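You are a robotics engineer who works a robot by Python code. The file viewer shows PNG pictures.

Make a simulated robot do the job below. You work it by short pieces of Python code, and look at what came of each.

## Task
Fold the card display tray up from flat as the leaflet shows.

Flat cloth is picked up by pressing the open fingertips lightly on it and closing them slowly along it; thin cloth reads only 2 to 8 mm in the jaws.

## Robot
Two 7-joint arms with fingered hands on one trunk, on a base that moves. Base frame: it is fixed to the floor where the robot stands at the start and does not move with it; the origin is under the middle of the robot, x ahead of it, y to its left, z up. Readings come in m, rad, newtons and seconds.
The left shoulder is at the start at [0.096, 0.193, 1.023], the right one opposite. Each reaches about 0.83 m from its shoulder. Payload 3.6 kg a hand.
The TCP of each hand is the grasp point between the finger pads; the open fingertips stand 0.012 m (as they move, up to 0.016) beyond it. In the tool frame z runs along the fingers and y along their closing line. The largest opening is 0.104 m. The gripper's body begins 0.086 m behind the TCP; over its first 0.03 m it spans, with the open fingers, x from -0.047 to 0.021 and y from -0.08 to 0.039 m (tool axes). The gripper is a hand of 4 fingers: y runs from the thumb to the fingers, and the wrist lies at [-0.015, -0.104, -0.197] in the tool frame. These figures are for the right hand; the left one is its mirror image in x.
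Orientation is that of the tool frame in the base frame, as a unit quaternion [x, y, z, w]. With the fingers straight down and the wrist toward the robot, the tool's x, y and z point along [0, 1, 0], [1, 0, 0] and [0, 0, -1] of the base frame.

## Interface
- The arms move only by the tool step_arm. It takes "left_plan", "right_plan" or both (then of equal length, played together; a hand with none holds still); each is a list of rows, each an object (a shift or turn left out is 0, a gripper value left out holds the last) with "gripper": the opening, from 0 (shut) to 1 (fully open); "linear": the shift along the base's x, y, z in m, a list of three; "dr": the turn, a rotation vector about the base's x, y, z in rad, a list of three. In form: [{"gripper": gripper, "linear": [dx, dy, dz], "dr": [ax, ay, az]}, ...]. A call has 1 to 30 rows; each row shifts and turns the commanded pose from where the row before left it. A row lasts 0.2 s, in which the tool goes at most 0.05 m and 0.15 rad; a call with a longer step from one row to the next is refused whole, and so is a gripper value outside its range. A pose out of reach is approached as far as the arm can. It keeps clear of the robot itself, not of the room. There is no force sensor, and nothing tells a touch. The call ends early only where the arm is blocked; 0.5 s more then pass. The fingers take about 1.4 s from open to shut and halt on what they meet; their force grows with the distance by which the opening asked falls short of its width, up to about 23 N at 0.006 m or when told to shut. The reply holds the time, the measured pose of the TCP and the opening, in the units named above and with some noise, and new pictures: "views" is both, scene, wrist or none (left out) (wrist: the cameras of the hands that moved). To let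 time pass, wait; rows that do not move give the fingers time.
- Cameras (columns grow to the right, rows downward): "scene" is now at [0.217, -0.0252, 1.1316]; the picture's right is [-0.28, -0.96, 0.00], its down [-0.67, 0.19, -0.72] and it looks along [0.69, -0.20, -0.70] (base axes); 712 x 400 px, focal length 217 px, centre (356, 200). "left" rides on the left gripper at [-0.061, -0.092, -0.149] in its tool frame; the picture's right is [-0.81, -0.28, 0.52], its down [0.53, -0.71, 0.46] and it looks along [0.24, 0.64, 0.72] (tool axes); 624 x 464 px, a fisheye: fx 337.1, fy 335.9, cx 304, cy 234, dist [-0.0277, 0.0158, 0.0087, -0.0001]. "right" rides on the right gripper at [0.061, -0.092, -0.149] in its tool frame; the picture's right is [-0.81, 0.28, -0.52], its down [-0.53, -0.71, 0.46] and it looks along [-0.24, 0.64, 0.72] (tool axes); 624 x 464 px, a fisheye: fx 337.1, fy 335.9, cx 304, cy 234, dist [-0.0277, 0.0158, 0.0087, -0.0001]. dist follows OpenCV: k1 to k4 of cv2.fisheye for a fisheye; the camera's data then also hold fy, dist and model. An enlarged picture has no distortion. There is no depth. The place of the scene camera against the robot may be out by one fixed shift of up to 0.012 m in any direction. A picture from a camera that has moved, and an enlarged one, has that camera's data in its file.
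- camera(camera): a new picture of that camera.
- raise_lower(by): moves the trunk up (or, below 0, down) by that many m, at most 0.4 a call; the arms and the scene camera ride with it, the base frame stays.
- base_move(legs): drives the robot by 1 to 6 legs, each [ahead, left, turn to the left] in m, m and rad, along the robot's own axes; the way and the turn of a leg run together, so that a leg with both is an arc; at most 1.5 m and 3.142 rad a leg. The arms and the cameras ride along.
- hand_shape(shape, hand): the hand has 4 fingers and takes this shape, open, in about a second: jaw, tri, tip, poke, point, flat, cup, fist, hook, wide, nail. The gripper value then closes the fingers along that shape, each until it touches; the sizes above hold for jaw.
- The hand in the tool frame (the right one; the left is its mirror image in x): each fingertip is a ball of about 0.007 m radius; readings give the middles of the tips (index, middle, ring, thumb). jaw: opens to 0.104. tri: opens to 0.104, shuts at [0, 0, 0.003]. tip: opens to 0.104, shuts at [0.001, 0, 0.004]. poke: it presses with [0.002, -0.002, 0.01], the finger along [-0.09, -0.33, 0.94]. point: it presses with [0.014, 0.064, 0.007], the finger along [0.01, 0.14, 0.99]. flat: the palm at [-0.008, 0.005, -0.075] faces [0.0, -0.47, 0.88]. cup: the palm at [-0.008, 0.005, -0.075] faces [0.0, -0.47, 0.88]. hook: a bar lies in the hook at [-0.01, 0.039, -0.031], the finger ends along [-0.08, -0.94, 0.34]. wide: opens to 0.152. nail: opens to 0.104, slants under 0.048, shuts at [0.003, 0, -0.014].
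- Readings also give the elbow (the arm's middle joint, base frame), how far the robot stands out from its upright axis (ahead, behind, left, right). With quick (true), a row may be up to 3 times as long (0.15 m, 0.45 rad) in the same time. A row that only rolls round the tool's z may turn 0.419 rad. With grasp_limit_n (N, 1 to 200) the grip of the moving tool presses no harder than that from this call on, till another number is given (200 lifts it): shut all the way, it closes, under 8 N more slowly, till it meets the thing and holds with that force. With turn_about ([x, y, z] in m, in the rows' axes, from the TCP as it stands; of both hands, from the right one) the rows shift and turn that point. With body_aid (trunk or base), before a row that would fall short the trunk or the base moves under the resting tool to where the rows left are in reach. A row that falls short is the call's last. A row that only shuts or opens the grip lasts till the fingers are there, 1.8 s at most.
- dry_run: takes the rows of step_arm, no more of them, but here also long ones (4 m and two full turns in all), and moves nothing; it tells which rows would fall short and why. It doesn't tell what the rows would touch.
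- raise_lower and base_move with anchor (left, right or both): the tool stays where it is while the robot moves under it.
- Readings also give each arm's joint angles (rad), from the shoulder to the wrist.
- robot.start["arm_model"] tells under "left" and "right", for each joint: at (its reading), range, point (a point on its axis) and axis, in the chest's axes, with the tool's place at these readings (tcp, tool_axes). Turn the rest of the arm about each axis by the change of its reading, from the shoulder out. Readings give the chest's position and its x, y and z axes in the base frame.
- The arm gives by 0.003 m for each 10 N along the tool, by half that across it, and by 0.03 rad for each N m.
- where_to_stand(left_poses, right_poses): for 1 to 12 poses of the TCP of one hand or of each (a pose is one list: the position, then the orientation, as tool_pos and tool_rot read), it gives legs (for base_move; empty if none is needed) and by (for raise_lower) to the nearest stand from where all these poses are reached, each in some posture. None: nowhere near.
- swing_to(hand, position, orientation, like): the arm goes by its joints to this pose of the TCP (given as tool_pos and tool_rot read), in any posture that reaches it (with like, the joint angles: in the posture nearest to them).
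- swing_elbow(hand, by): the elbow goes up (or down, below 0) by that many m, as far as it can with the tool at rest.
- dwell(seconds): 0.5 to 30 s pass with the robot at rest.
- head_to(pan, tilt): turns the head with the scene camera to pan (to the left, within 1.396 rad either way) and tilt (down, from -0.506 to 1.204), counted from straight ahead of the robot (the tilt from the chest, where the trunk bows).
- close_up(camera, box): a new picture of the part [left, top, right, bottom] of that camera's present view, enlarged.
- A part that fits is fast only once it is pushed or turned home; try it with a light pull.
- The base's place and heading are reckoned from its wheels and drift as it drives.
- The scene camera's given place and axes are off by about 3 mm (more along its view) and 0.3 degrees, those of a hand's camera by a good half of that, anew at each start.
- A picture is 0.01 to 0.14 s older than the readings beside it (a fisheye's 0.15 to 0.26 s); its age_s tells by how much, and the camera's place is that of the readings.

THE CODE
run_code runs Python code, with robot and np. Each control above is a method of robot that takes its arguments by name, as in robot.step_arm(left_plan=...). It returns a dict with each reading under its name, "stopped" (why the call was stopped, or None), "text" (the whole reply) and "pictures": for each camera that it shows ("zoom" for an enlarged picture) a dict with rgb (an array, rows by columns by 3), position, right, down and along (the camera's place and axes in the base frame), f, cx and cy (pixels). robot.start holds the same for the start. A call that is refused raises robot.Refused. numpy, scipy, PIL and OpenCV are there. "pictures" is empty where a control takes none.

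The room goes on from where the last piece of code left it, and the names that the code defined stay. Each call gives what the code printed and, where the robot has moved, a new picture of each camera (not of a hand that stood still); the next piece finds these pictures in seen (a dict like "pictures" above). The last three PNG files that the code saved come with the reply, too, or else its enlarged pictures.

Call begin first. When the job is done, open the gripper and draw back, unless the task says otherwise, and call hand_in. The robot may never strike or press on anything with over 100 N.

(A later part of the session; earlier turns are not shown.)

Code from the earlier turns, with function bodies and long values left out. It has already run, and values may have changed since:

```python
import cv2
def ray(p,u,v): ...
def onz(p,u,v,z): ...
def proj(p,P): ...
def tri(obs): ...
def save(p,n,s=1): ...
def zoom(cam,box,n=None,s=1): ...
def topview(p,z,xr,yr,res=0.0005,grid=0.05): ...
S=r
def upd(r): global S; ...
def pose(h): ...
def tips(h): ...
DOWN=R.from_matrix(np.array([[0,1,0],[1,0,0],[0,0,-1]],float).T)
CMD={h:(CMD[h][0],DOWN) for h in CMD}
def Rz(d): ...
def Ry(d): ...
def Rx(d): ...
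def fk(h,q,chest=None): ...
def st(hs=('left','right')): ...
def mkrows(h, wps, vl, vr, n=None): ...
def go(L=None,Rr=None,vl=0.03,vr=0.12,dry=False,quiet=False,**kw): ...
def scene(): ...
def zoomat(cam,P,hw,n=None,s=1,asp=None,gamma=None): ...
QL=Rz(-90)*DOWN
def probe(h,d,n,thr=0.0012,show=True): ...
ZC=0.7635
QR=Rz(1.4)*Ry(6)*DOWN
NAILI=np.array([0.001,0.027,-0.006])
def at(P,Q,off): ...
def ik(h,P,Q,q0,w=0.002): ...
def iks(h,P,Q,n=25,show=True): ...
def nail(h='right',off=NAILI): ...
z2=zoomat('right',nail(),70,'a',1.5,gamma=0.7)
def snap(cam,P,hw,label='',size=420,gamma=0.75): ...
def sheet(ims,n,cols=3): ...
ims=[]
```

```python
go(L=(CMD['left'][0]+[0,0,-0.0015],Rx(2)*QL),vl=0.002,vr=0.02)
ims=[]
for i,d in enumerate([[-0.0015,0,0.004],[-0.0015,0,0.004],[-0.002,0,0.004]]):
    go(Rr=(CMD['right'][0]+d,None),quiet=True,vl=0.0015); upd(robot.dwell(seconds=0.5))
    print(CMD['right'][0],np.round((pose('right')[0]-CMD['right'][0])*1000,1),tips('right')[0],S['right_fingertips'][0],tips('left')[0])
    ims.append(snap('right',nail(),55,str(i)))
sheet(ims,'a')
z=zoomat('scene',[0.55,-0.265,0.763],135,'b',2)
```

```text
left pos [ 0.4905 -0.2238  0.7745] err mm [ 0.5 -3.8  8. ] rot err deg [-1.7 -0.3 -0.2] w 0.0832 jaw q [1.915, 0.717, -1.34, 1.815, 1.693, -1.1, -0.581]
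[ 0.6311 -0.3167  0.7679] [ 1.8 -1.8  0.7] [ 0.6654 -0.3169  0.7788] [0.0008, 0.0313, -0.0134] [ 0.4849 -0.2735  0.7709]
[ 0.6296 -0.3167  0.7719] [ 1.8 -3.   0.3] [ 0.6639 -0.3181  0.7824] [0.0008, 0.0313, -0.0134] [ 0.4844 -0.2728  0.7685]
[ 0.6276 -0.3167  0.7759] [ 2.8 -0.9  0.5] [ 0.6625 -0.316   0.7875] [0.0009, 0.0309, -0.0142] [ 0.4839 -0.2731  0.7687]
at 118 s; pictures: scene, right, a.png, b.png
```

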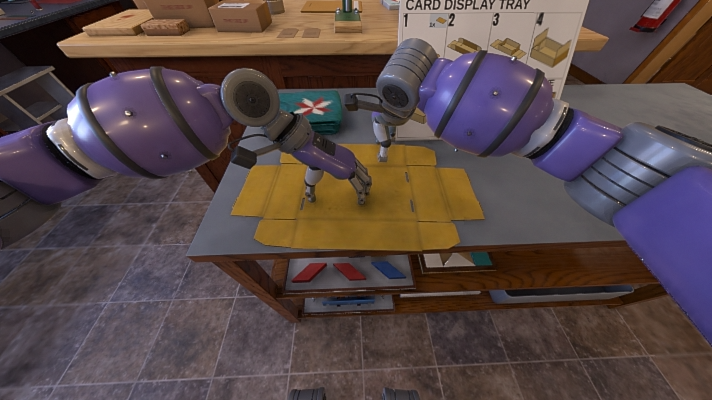

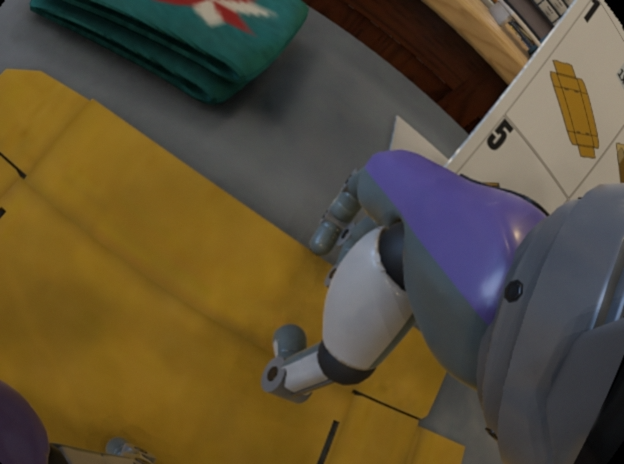

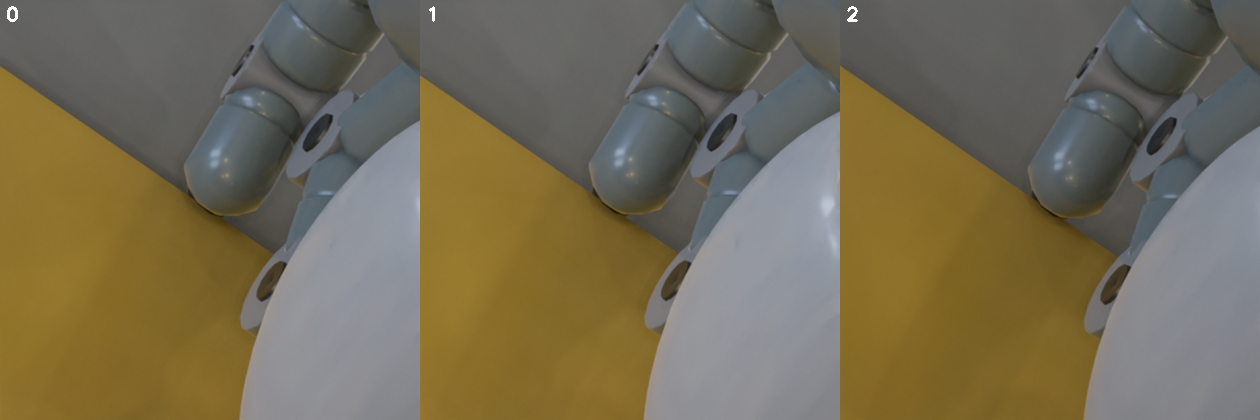

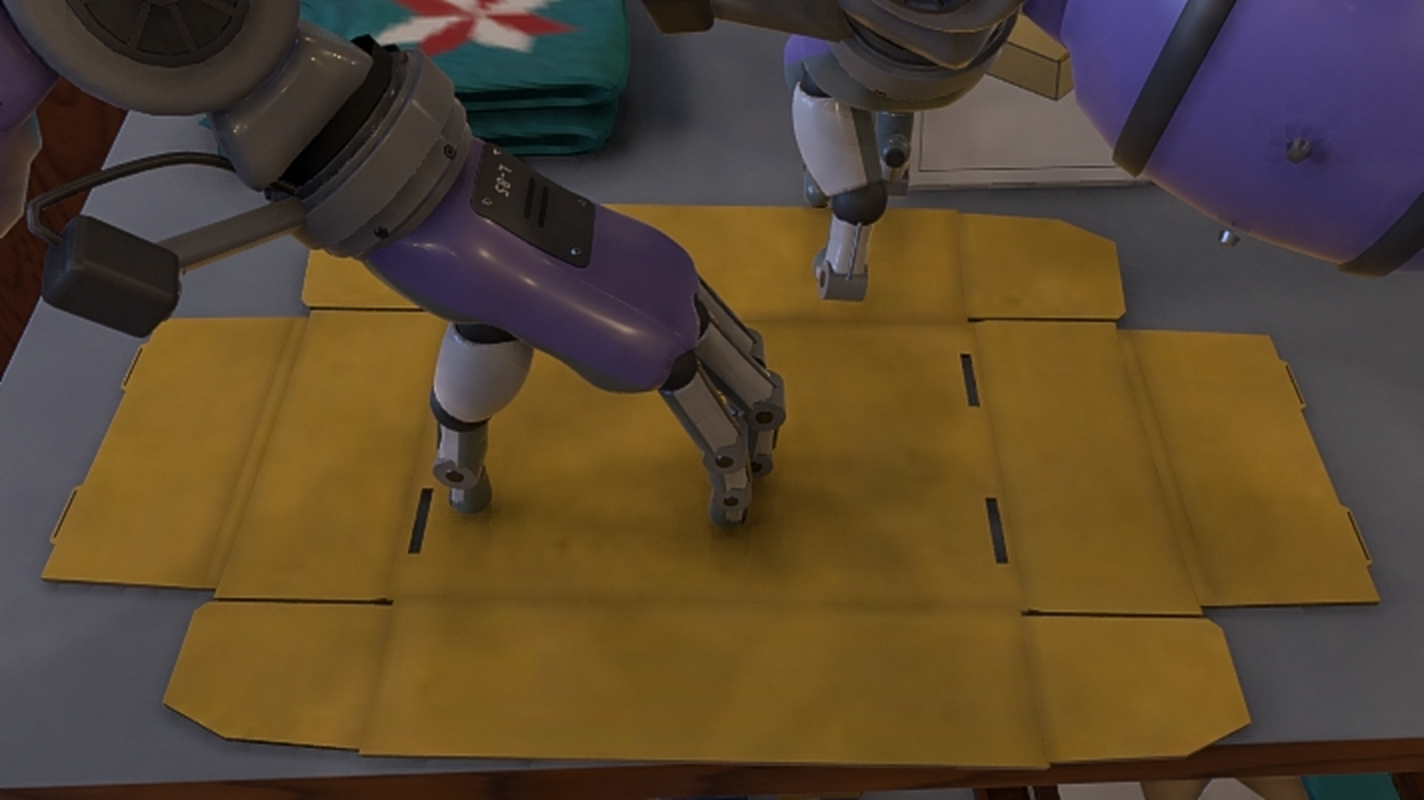

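```python
H=np.array([0.600,-0.315,0.762]); print(nail())
def arc(th,rad): return H+rad*np.array([np.cos(np.radians(th)),0,np.sin(np.radians(th))])
ims=[]
for ths in ([22,26,30],[34,38,42,46],[50,54,58,62]):
    go(Rr=[at(arc(t,0.0585),QR,NAILI) for t in ths],vl=0.0025,quiet=True); upd(robot.dwell(seconds=0.5))
    print(nail(),np.round((pose('right')[0]-CMD['right'][0])*1000,1),S['right_fingertips'][0],tips('left')[0])
    ims.append(snap('right',nail(),90,str(ths[-1])))
sheet(ims,'a')
z=zoomat('scene',[0.55,-0.265,0.763],135,'b',2)
```

```text
[ 0.6578 -0.316   0.7797]
[ 0.65   -0.3147  0.7909] [-0.6  0.3 -0.5] [0.0011, 0.0302, -0.014] [ 0.4841 -0.2728  0.769 ]
[ 0.6425 -0.3154  0.8044] [ 1.9 -0.4  0.2] [0.0011, 0.0302, -0.014] [ 0.4843 -0.2729  0.7689]
[ 0.6267 -0.3147  0.8136] [-0.7  0.3 -0.2] [0.0011, 0.0302, -0.014] [ 0.4841 -0.2728  0.7683]
at 126 s; pictures: scene, right, a.png, b.png
```

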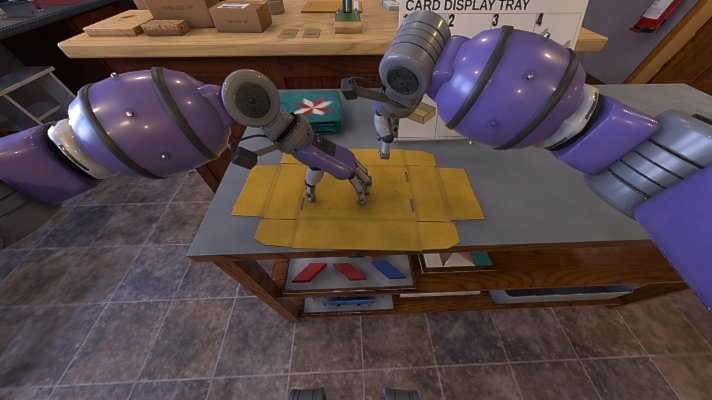

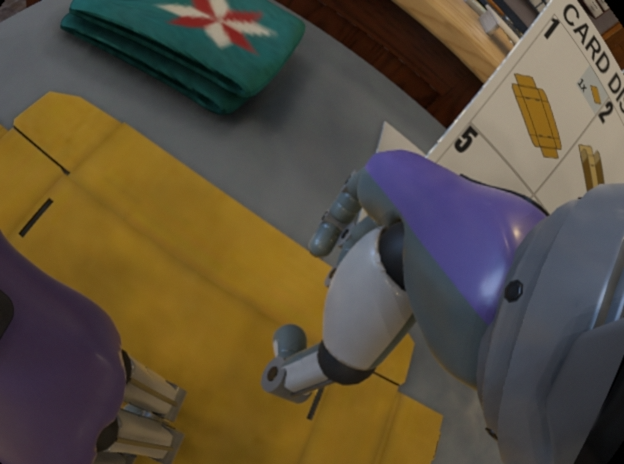

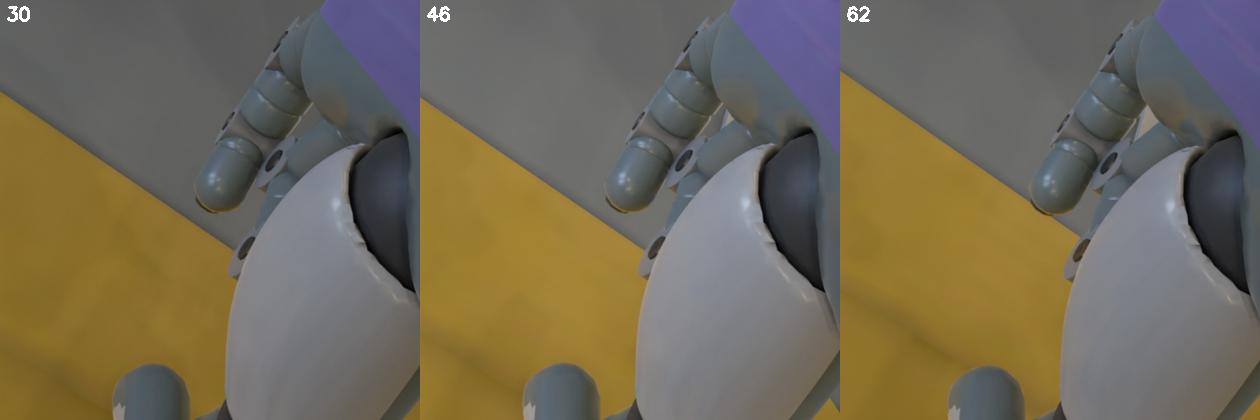

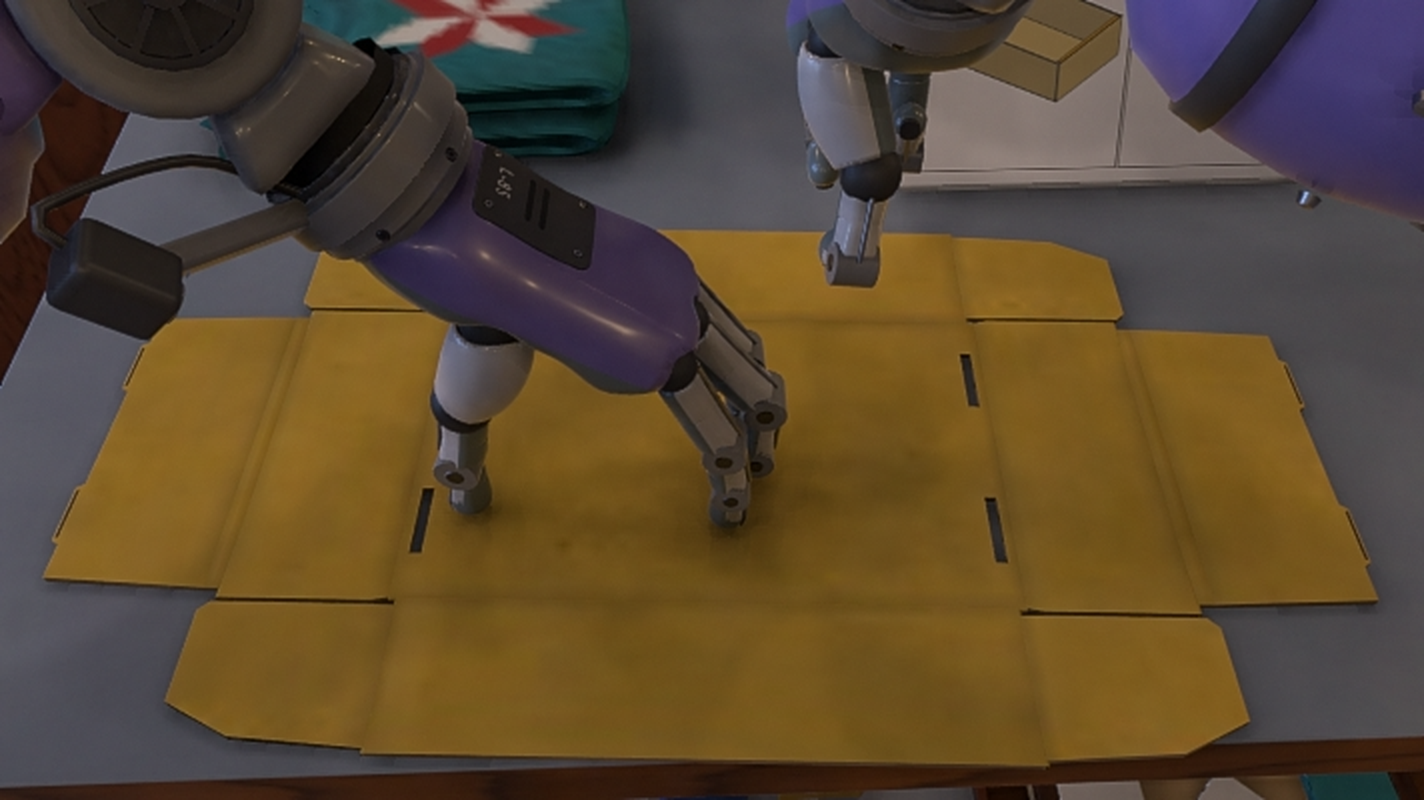

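```python
QR=Rz(-1.5)*Ry(5)*DOWN
go(Rr=[at([0.675,-0.295,0.80],QR,NAILI),at([0.674,-0.292,0.768],QR,NAILI)],vl=0.015)
z2=zoomat('right',nail(),90,'a',1.5,gamma=0.7)
save(topview(z2,0.7625,(0.58,0.70),(-0.36,-0.22),res=0.0002,grid=0.01),'b')
```

```text
right pos [ 0.6467 -0.292   0.7652] err mm [0.1 0.3 0.8] rot err deg [-0.1  0.1 -0. ] w 0.0463 nail q [1.937, 0.361, -1.325, 1.438, 0.808, -1.405, 1.073]
at 128 s; pictures: scene, right, a.png, b.png
```

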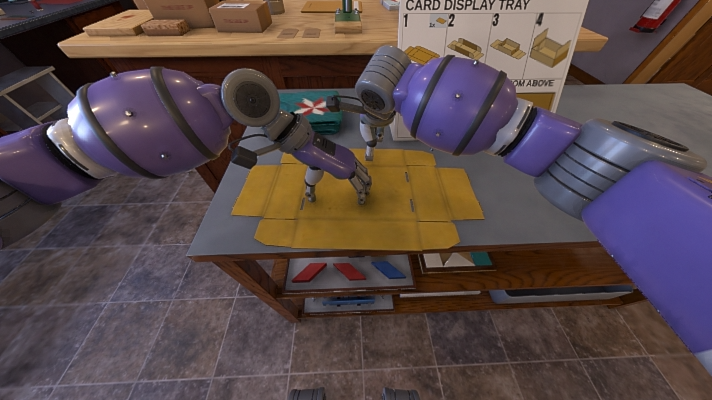

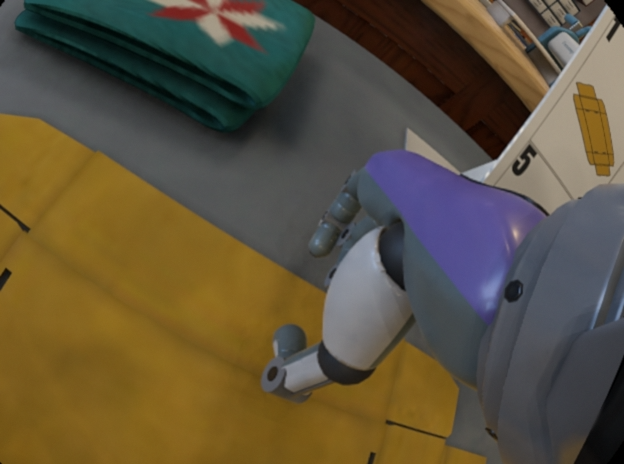

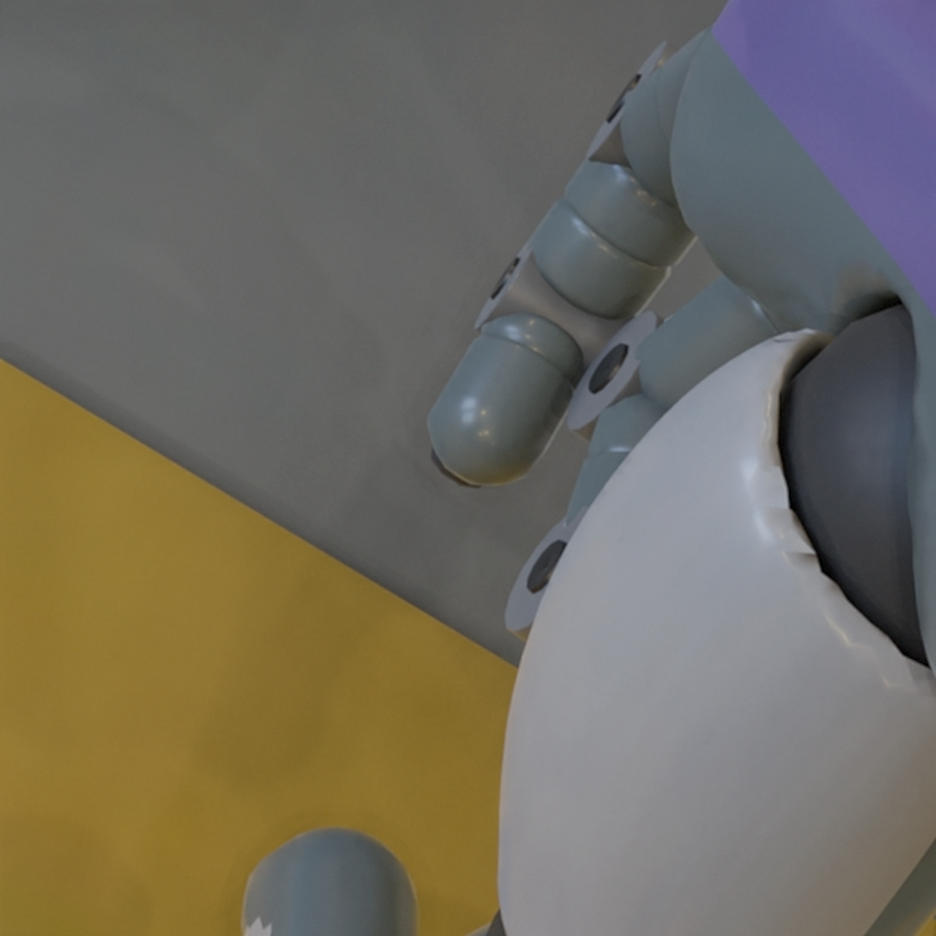

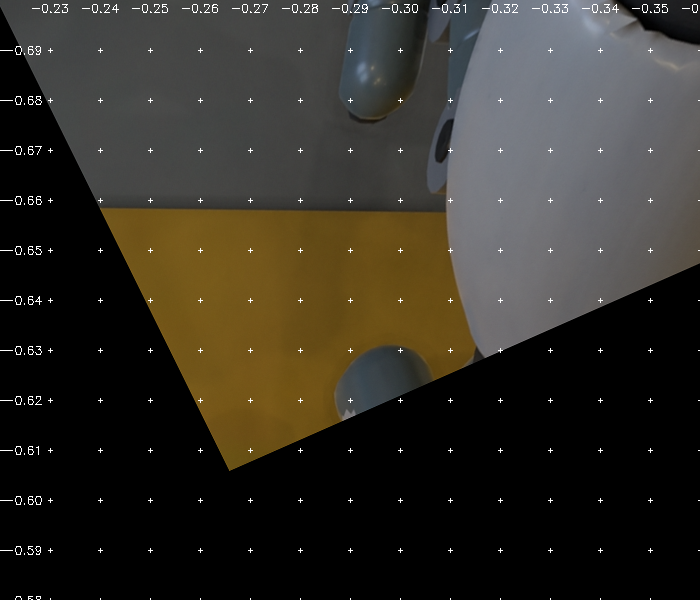

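```python
go(Rr=[at([0.672,-0.292,0.7575],QR,NAILI),at([0.659,-0.292,0.7575],QR,NAILI)],vl=0.003)
H=np.array([0.601,-0.292,0.760])
def arc(th):
    d=0.004+0.00025*min(th,40); t=np.radians(th)
    return H+np.array([0.062*np.cos(t)-d,0,0.061*np.sin(t)])
ims=[snap('right',nail(),55,'0')]
for ths in ([0,3,6,9,12,15],[18,21,24,27,30]):
    go(Rr=[at(arc(t),QR,NAILI) for t in ths],vl=0.002,quiet=True); upd(robot.dwell(seconds=0.5))
    print(nail(),np.round((pose('right')[0]-CMD['right'][0])*1000,1),S['right_fingertips'][0],tips('left')[0])
    ims.append(snap('right',nail(),55,str(ths[-1])))
sheet(ims,'a')
z=zoomat('scene',[0.55,-0.265,0.763],135,'b',2)
```

```text
right pos [ 0.6332 -0.2928  0.7561] err mm [ 1.6 -0.5  2.2] rot err deg [ 0.  -0.4 -0. ] w 0.0473 nail q [1.908, 0.389, -1.328, 1.513, 0.778, -1.417, 1.115]
[ 0.6573 -0.293   0.7764] [ 4.2 -0.9  0.6] [0.0004, 0.0325, -0.0144] [ 0.4838 -0.2733  0.769 ]
[ 0.6429 -0.2938  0.7908] [-0.3 -1.7  0.3] [0.0011, 0.0299, -0.0141] [ 0.4837 -0.2737  0.77  ]
at 137 s; pictures: scene, right, a.png, b.png
```

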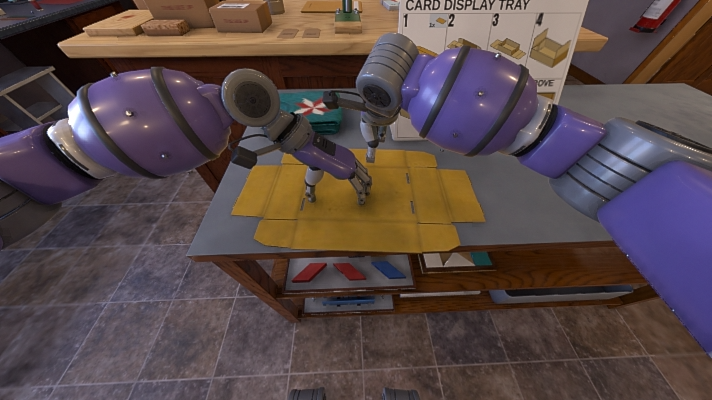

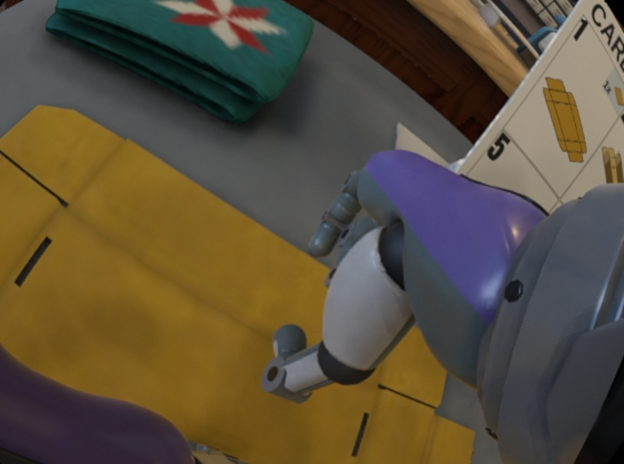

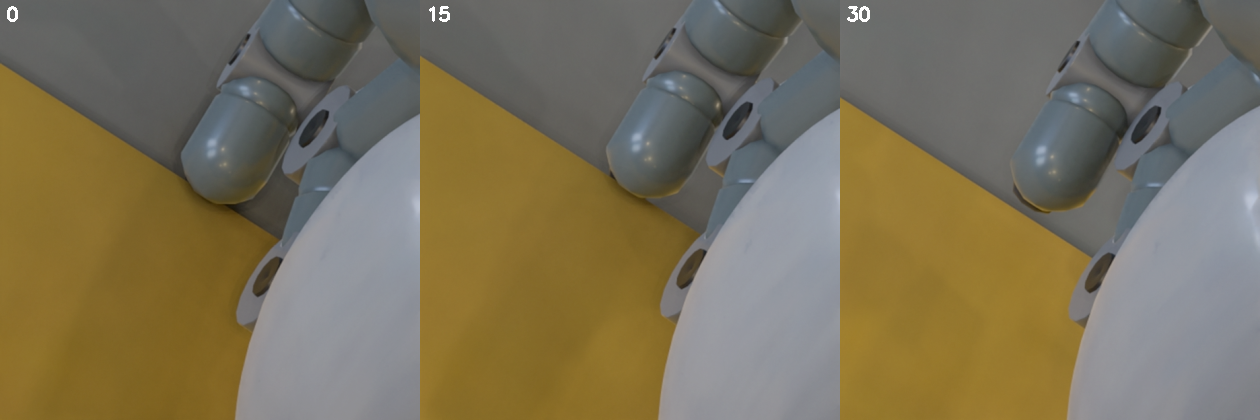

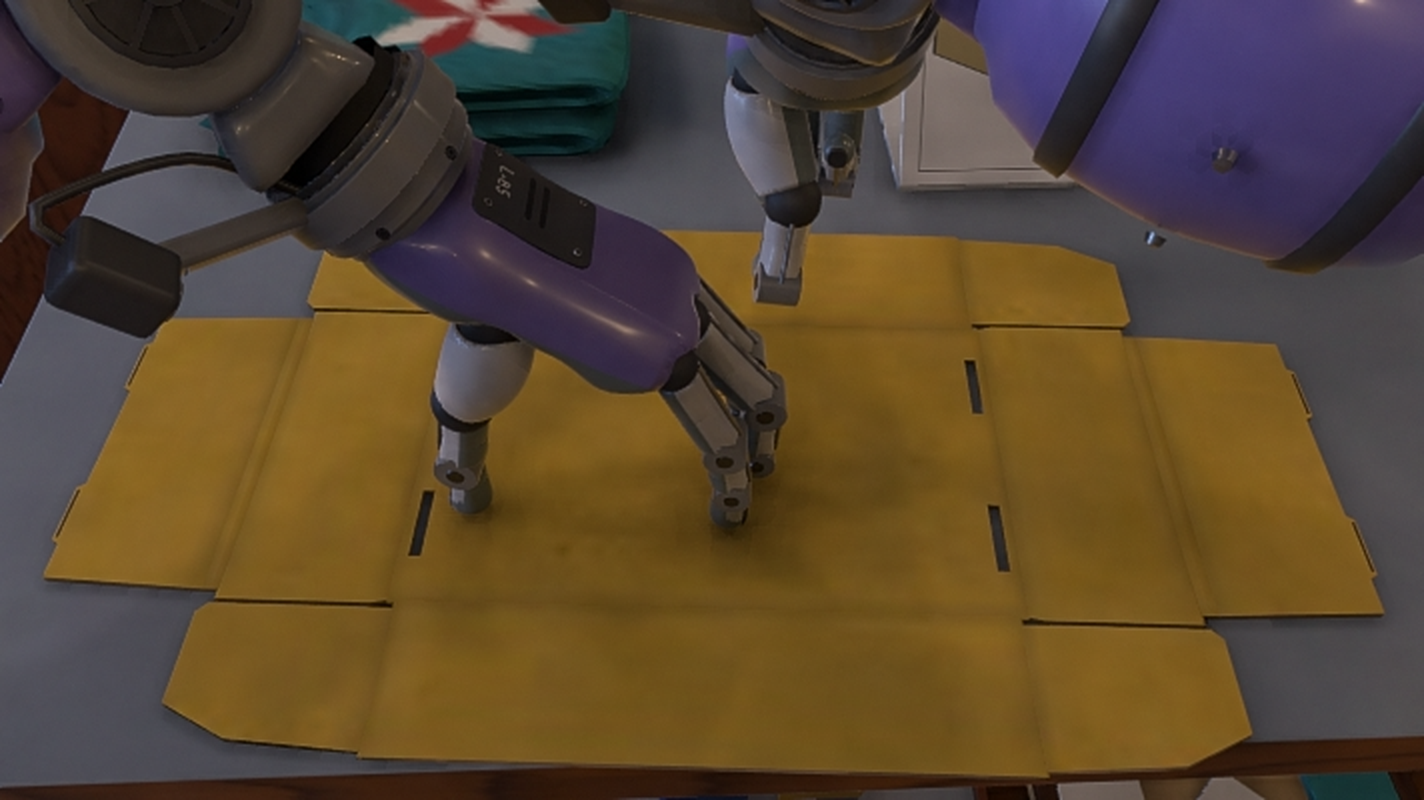

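```python
go(Rr=([0.60,-0.40,0.90],Rz(15)*DOWN))
for dx in (0,0.06,0.12):
  for yaw in (0,25):
    print('dx',dx,'yaw',yaw)
    q,e,m=ik('right',np.array([0.37+dx,-0.34,0.765]),Rz(yaw)*Ry(-20)*DOWN,S['right_joint angles']); print(np.round(q,2),round(e,4),round(m,2),fk('right',q)[2][3])
    q,e,m=ik('right',np.array([0.45+dx,-0.34,0.82]),Rz(yaw)*Ry(-5)*DOWN,q); print(np.round(q,2),round(e,4),round(m,2),fk('right',q)[2][3])
z=zoomat('scene',[0.52,-0.265,0.763],135)
save(topview(z,0.763,(0.33,0.72),(-0.56,0.04)),'b')
```

```text
right pos [ 0.5985 -0.4001  0.9012] err mm [-1.5 -0.1  1.2] rot err deg [ 0.2 -0.1 -0. ] w 0.0464 nail q [2.054, 0.787, -1.126, 1.827, 1.119, -1.428, 0.705]
dx 0 yaw 0
[ 2.32  0.11 -2.3   2.51  0.59 -2.01  2.58] 0.0491 0.0 [ 0.4071 -0.4628  1.0406]
[ 2.66  0.65 -2.1   2.47  0.86 -1.35  1.97] 0.0001 0.04 [ 0.3395 -0.619   1.1253]
dx 0 yaw 25
[ 1.04  1.09 -0.96  2.51  0.26 -0.88  0.95] 0.0623 0.0 [ 0.1744 -0.7177  0.8791]
[ 1.55  0.83 -0.92  2.46  0.78 -1.54  0.89] 0.0 0.06 [ 0.2854 -0.6663  0.8991]
dx 0.06 yaw 0
[ 1.52  0.68 -1.44  2.51 -0.02 -1.86  1.46] 0.0158 0.0 [ 0.2978 -0.6255  0.8613]
[ 1.71  0.66 -1.09  2.26  0.61 -1.77  1.25] 0.0 0.24 [ 0.3317 -0.6217  0.9104]
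dx 0.06 yaw 25
[ 1.36  1.03 -1.18  2.51  0.22 -1.1   1.08] 0.0174 0.0 [ 0.2252 -0.7043  0.8929]
[ 1.72  0.83 -1.07  2.23  0.84 -1.37  0.84] 0.0 0.28 [ 0.3043 -0.6643  0.9296]
dx 0.12 yaw 0
[ 1.57  0.74 -1.37  2.4   0.07 -1.66  1.43] 0.0001 0.11 [ 0.298  -0.6411  0.8799]
[ 1.78  0.62 -1.12  2.03  0.64 -1.62  1.15] 0.0 0.38 [ 0.3445 -0.6122  0.925 ]
dx 0.12 yaw 25
[ 1.48  0.98 -1.22  2.39  0.28 -1.07  1.07] 0.0001 0.13 [ 0.248  -0.6955  0.901 ]
[ 1.8   0.76 -1.12  1.99  0.89 -1.26  0.72] 0.0 0.52 [ 0.324  -0.6476  0.9398]
at 138 s; pictures: scene, right, b.png
```

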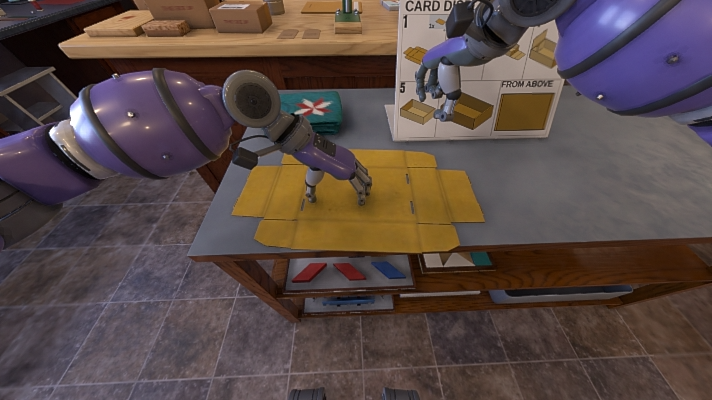

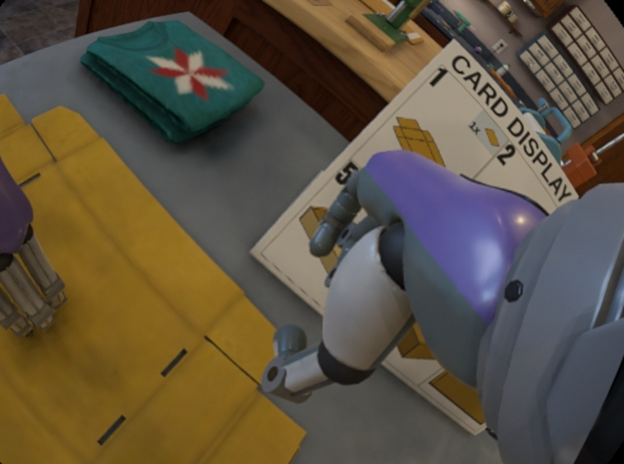

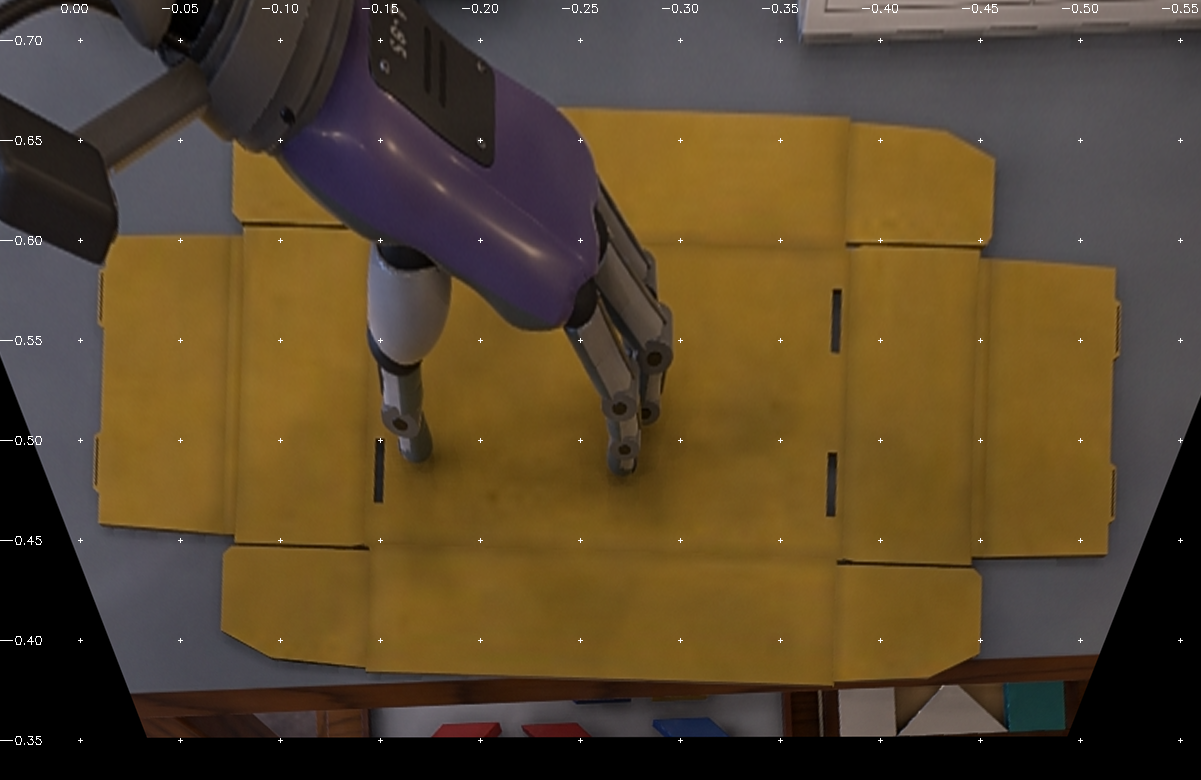

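```python
PIV=np.array([0.001,0.0245,-0.008])
def QT(t,yaw=-1.5): return Rz(yaw)*Ry(t)*DOWN
go(Rr=[at([0.67,-0.30,0.82],QT(8),PIV),at([0.668,-0.292,0.770],QT(8),PIV)],vl=0.02)
def yellow(im):
    im=im.astype(float); return (im[...,0]>1.9*im[...,2])&(im[...,1]>1.45*im[...,2])&(im[...,0]>45)
def edge_along(p,P,d,z,L=0.05):
    s=np.arange(0,L,0.0001); pts=np.array(P)+s[:,None]*np.array(d); pts[:,2]=z
    uv=proj(p,pts); ok=(uv[:,0]>0)&(uv[:,1]>0)&(uv[:,0]<p['rgb'].shape[1]-1)&(uv[:,1]<p['rgb'].shape[0]-1)
    m=yellow(p['rgb']); v=np.array([m[int(b),int(a)] if o else False for (a,b),o in zip(uv,ok)])
    i=np.where(v)[0]; return pts[i[-1]] if len(i) else None
z2=zoomat('right',nail(),90)
for y in (-0.26,-0.275,-0.29): print(edge_along(z2,[0.635,y,0],[1,0,0],0.7635))
print(nail('right',PIV))
H=np.array([0.593,-0.292,0.761])
def arc(th,d):
    t=np.radians(th); return H+np.array([0.062*np.cos(t)-d,0,0.062*np.sin(t)])
go(Rr=[at(arc(0,0.003),QT(8),PIV),at(arc(8,0.004),QT(12),PIV),at(arc(18,0.005),QT(38),PIV),at(arc(45,0.008),QT(38),PIV)],dry=True)
```

```text
right pos [ 0.6429 -0.2927  0.765 ] err mm [ 0.3 -0.4 -0.5] rot err deg [ 0.1 -0.   0.2] w 0.0464 nail q [1.934, 0.353, -1.302, 1.407, 0.852, -1.426, 1.031]
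[ 0.659  -0.26    0.7635]
[ 0.6587 -0.275   0.7635]
[ 0.6584 -0.29    0.7635]
[ 0.6683 -0.2923  0.7695]
8 every row is in reach
right fingertips at the last pose, as now bent (base frame): [[0.637, -0.293, 0.806], [0.63, -0.303, 0.853], [0.633, -0.319, 0.861], [0.59, -0.292, 0.845]]
at 141 s; pictures: scene, right, 243_zoom.png
```

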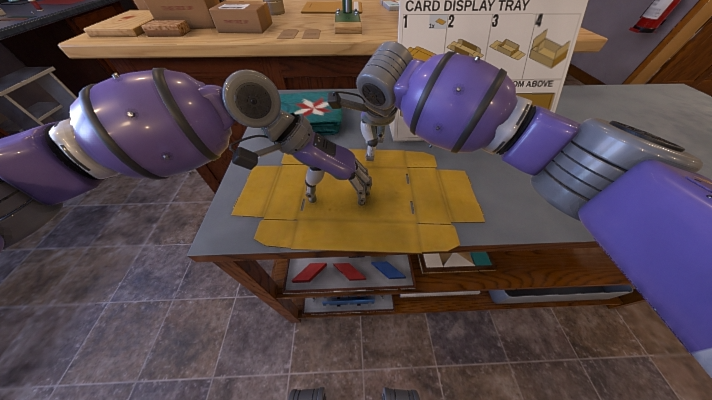

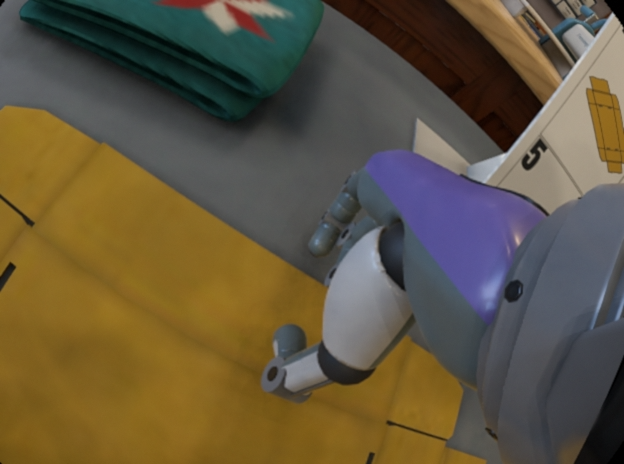

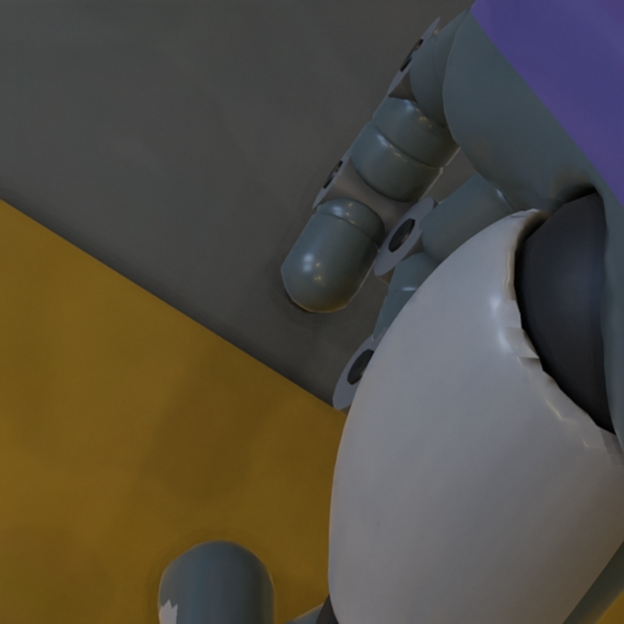

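```python
H=np.array([0.5965,-0.292,0.7625])
go(Rr=[at([0.667,-0.292,0.760],QT(8),PIV),at([0.6555,-0.292,0.760],QT(8),PIV)],vl=0.004)
ims=[snap('right',nail(),55,'0')]
go(Rr=[at(arc(3,0.004),QT(9),PIV),at(arc(7,0.005),QT(13),PIV),at(arc(11,0.005),QT(20),PIV),at(arc(15,0.005),QT(27),PIV),at(arc(18,0.0055),QT(34),PIV),at(arc(21,0.006),QT(40),PIV)],vl=0.02,vr=0.14)
upd(robot.dwell(seconds=0.5)); print(nail('right',PIV),S['right_fingertips'][0])
ims.append(snap('right',nail(),55,'21'))
sheet(ims,'a',2)
z=zoomat('scene',[0.55,-0.265,0.763],135,'b',2)
```

```text
right pos [ 0.6325 -0.2931  0.7576] err mm [ 2.4 -0.8  2.1] rot err deg [-0.1 -0.4  0.3] w 0.0473 nail q [1.925, 0.379, -1.332, 1.468, 0.843, -1.421, 1.08]
right pos [ 0.625  -0.2929  0.7954] err mm [ 0.5 -0.5  1.1] rot err deg [0.1 0.2 0.3] w 0.046 nail q [2.101, -0.003, -1.216, 0.529, 1.241, -1.7, 0.525]
[ 0.6494 -0.2927  0.7854] [0.0014, 0.0297, -0.0139]
at 145 s; pictures: scene, right, a.png, b.png
```

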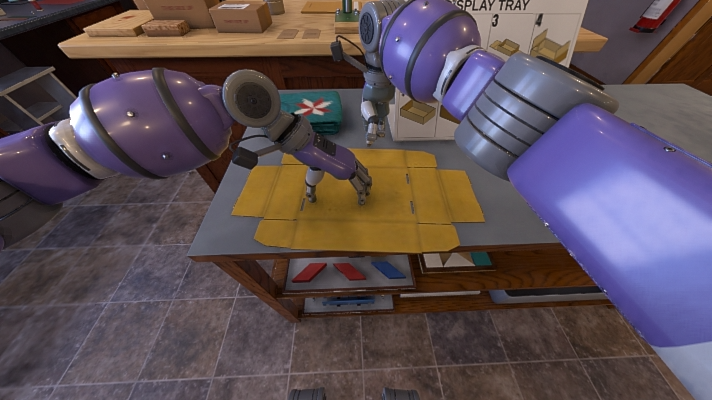

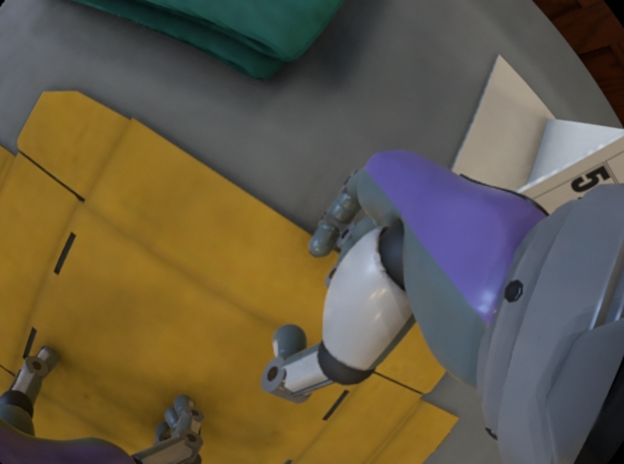

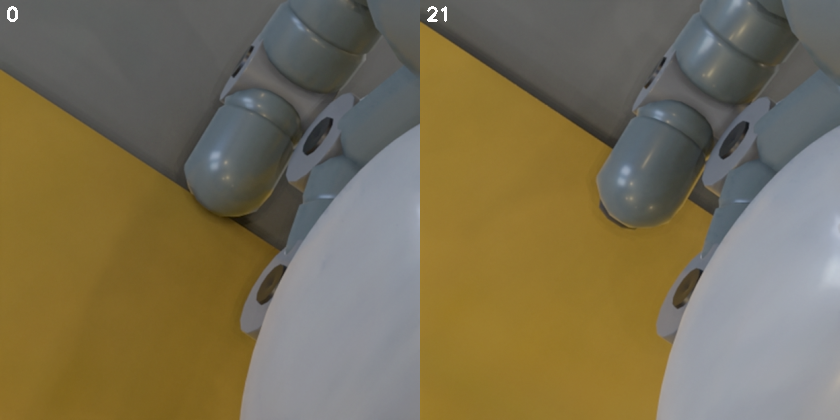

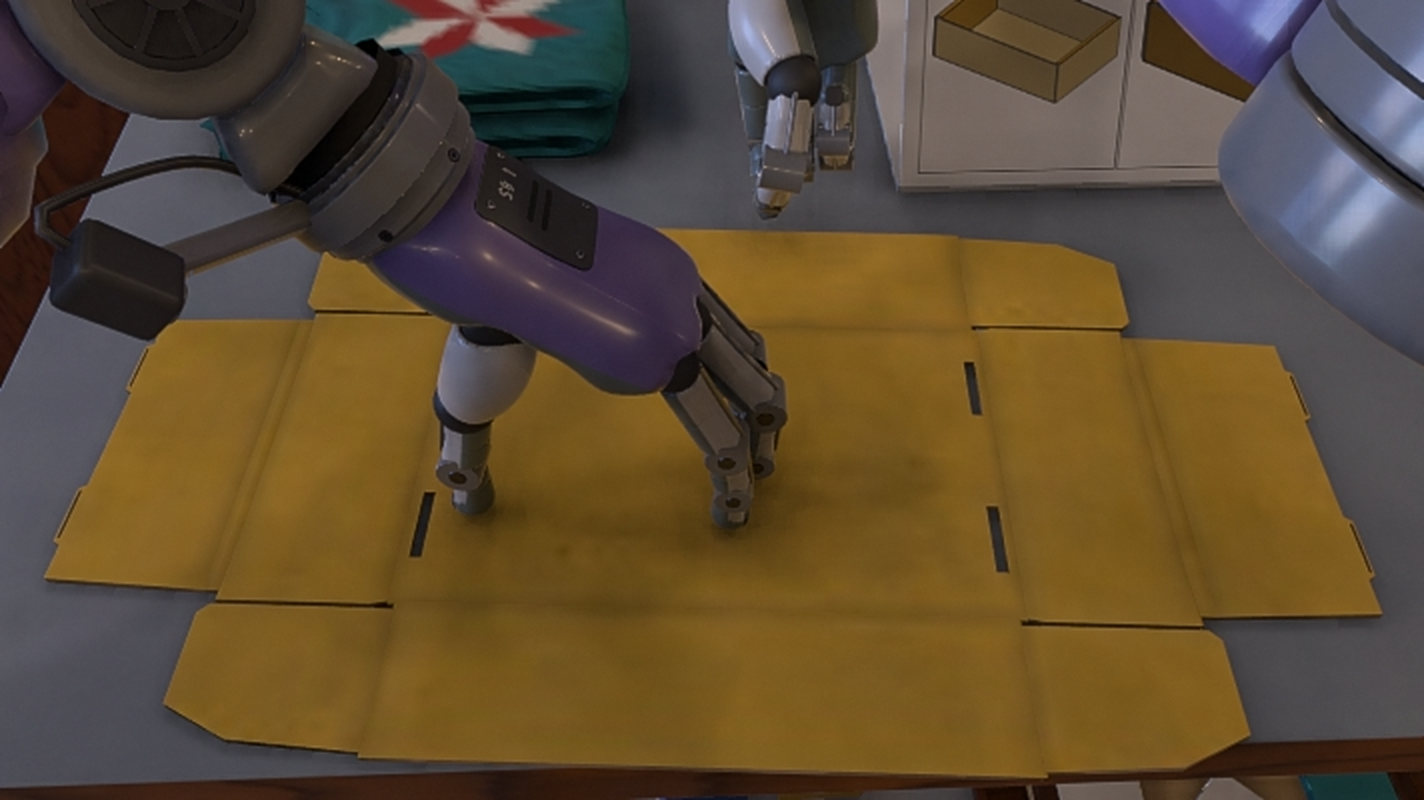

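```python
go(Rr=[at([0.67,-0.292,0.785],QT(20),PIV),at([0.667,-0.292,0.768],QT(6),PIV)],vl=0.015,quiet=True)
go(Rr=[at([0.665,-0.292,0.7605],QT(6),PIV),at([0.651,-0.292,0.7605],QT(6),PIV)],vl=0.004)
def rep(l=''): print(l,nail('right',PIV),np.round((pose('right')[0]-CMD['right'][0])*1000,1),S['right_fingertips'][0])
rep(); ims=[snap('right',nail(),45,'0')]
for th,d,t in ((4,0.008,7),(8,0.008,12),(11,0.008,18)):
    go(Rr=at(arc(th,d),QT(t),PIV),vl=0.002,vr=0.035,quiet=True); rep(th); ims.append(snap('right',nail(),45,str(th)))
sheet(ims,'a',2)
z=zoomat('scene',[0.63,-0.29,0.763],59,'b',1.5)
```

```text
right pos [ 0.6281 -0.2941  0.7572] err mm [ 2.3 -1.8  2.1] rot err deg [-0.  -0.2 -0. ] w 0.0478 nail q [1.922, 0.396, -1.344, 1.518, 0.81, -1.419, 1.122]
 [ 0.6533 -0.2938  0.7627] [ 2.3 -1.8  2.1] [0.0018, 0.034, -0.0139]
4 [ 0.654  -0.2937  0.7656] [ 3.7 -1.7 -1.4] [0.0017, 0.0319, -0.0133]
8 [ 0.6531 -0.294   0.7709] [ 3.2 -1.9 -0.4] [0.0001, 0.0308, -0.0136]
11 [ 0.6541 -0.2948  0.7748] [ 4.7 -2.7  0.5] [0.0011, 0.0303, -0.0145]
at 152 s; pictures: scene, right, a.png, b.png
```

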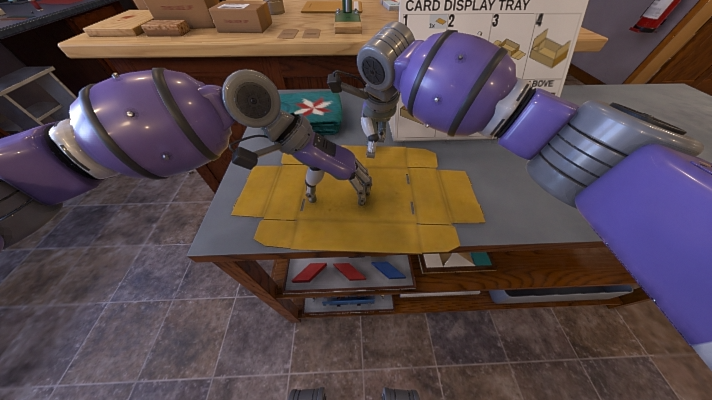

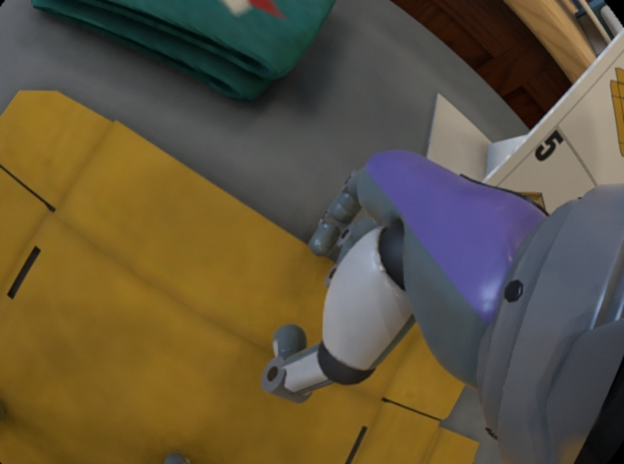

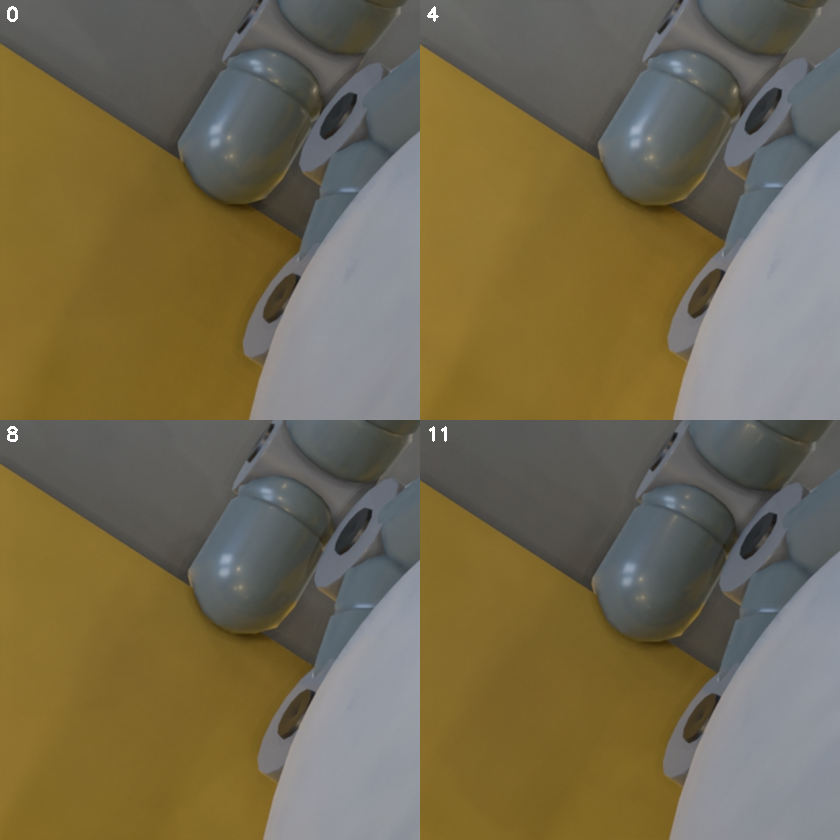

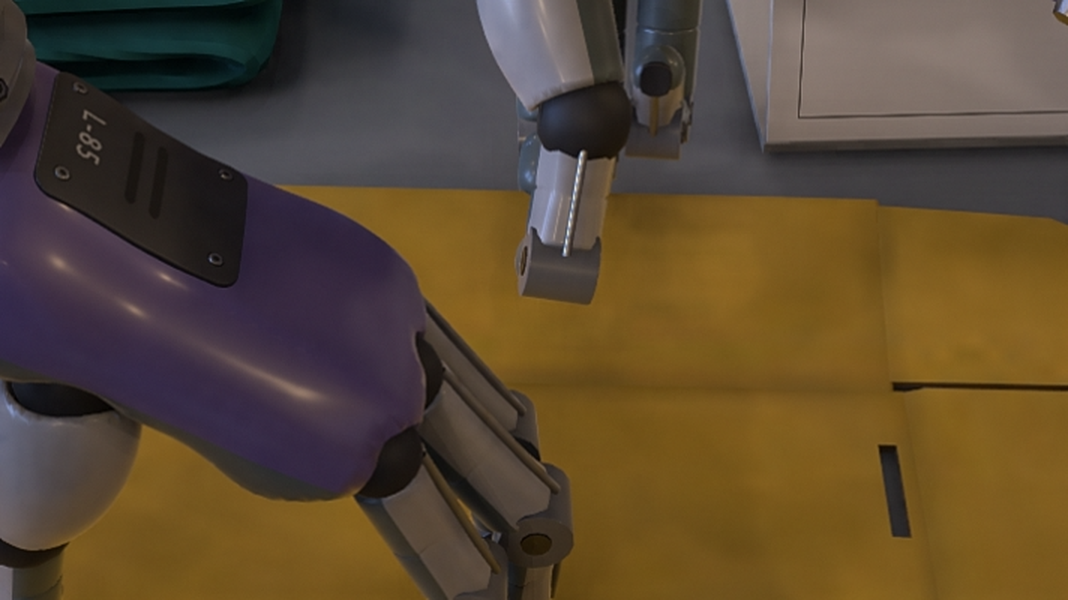

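```python
ims=[]
for th,d,t in ((13,0.008,26),(15,0.0085,34),(18,0.009,40),(24,0.009,42)):
    go(Rr=at(arc(th,d),QT(t),PIV),vl=0.002,vr=0.035,quiet=True); rep(th); ims.append(snap('right',nail(),45,str(th)))
sheet(ims,'a',2); st(['right'])
z=zoomat('scene',[0.63,-0.29,0.763],59,'b',1.5)
```

```text
13 [ 0.6534 -0.294   0.7772] [ 4.4 -1.9  0.6] [0.0011, 0.0303, -0.0145]
15 [ 0.6519 -0.2948  0.7794] [ 4.  -2.7  0.7] [0.0016, 0.0308, -0.0142]
18 [ 0.6512 -0.2934  0.7814] [ 4.6 -1.3 -0.6] [0.0016, 0.0308, -0.0142]
24 [ 0.6485 -0.2947  0.7882] [ 4.2 -2.6  0.2] [0.0013, 0.0285, -0.0149]
right pos [ 0.6248 -0.295   0.7984] err mm [ 4.2 -2.6  0.2] rot err deg [ 0.1 -0.5 -0.3] w 0.0454 nail q [2.122, -0.03, -1.23, 0.456, 1.262, -1.705, 0.497]
at 156 s; pictures: scene, right, a.png, b.png
```

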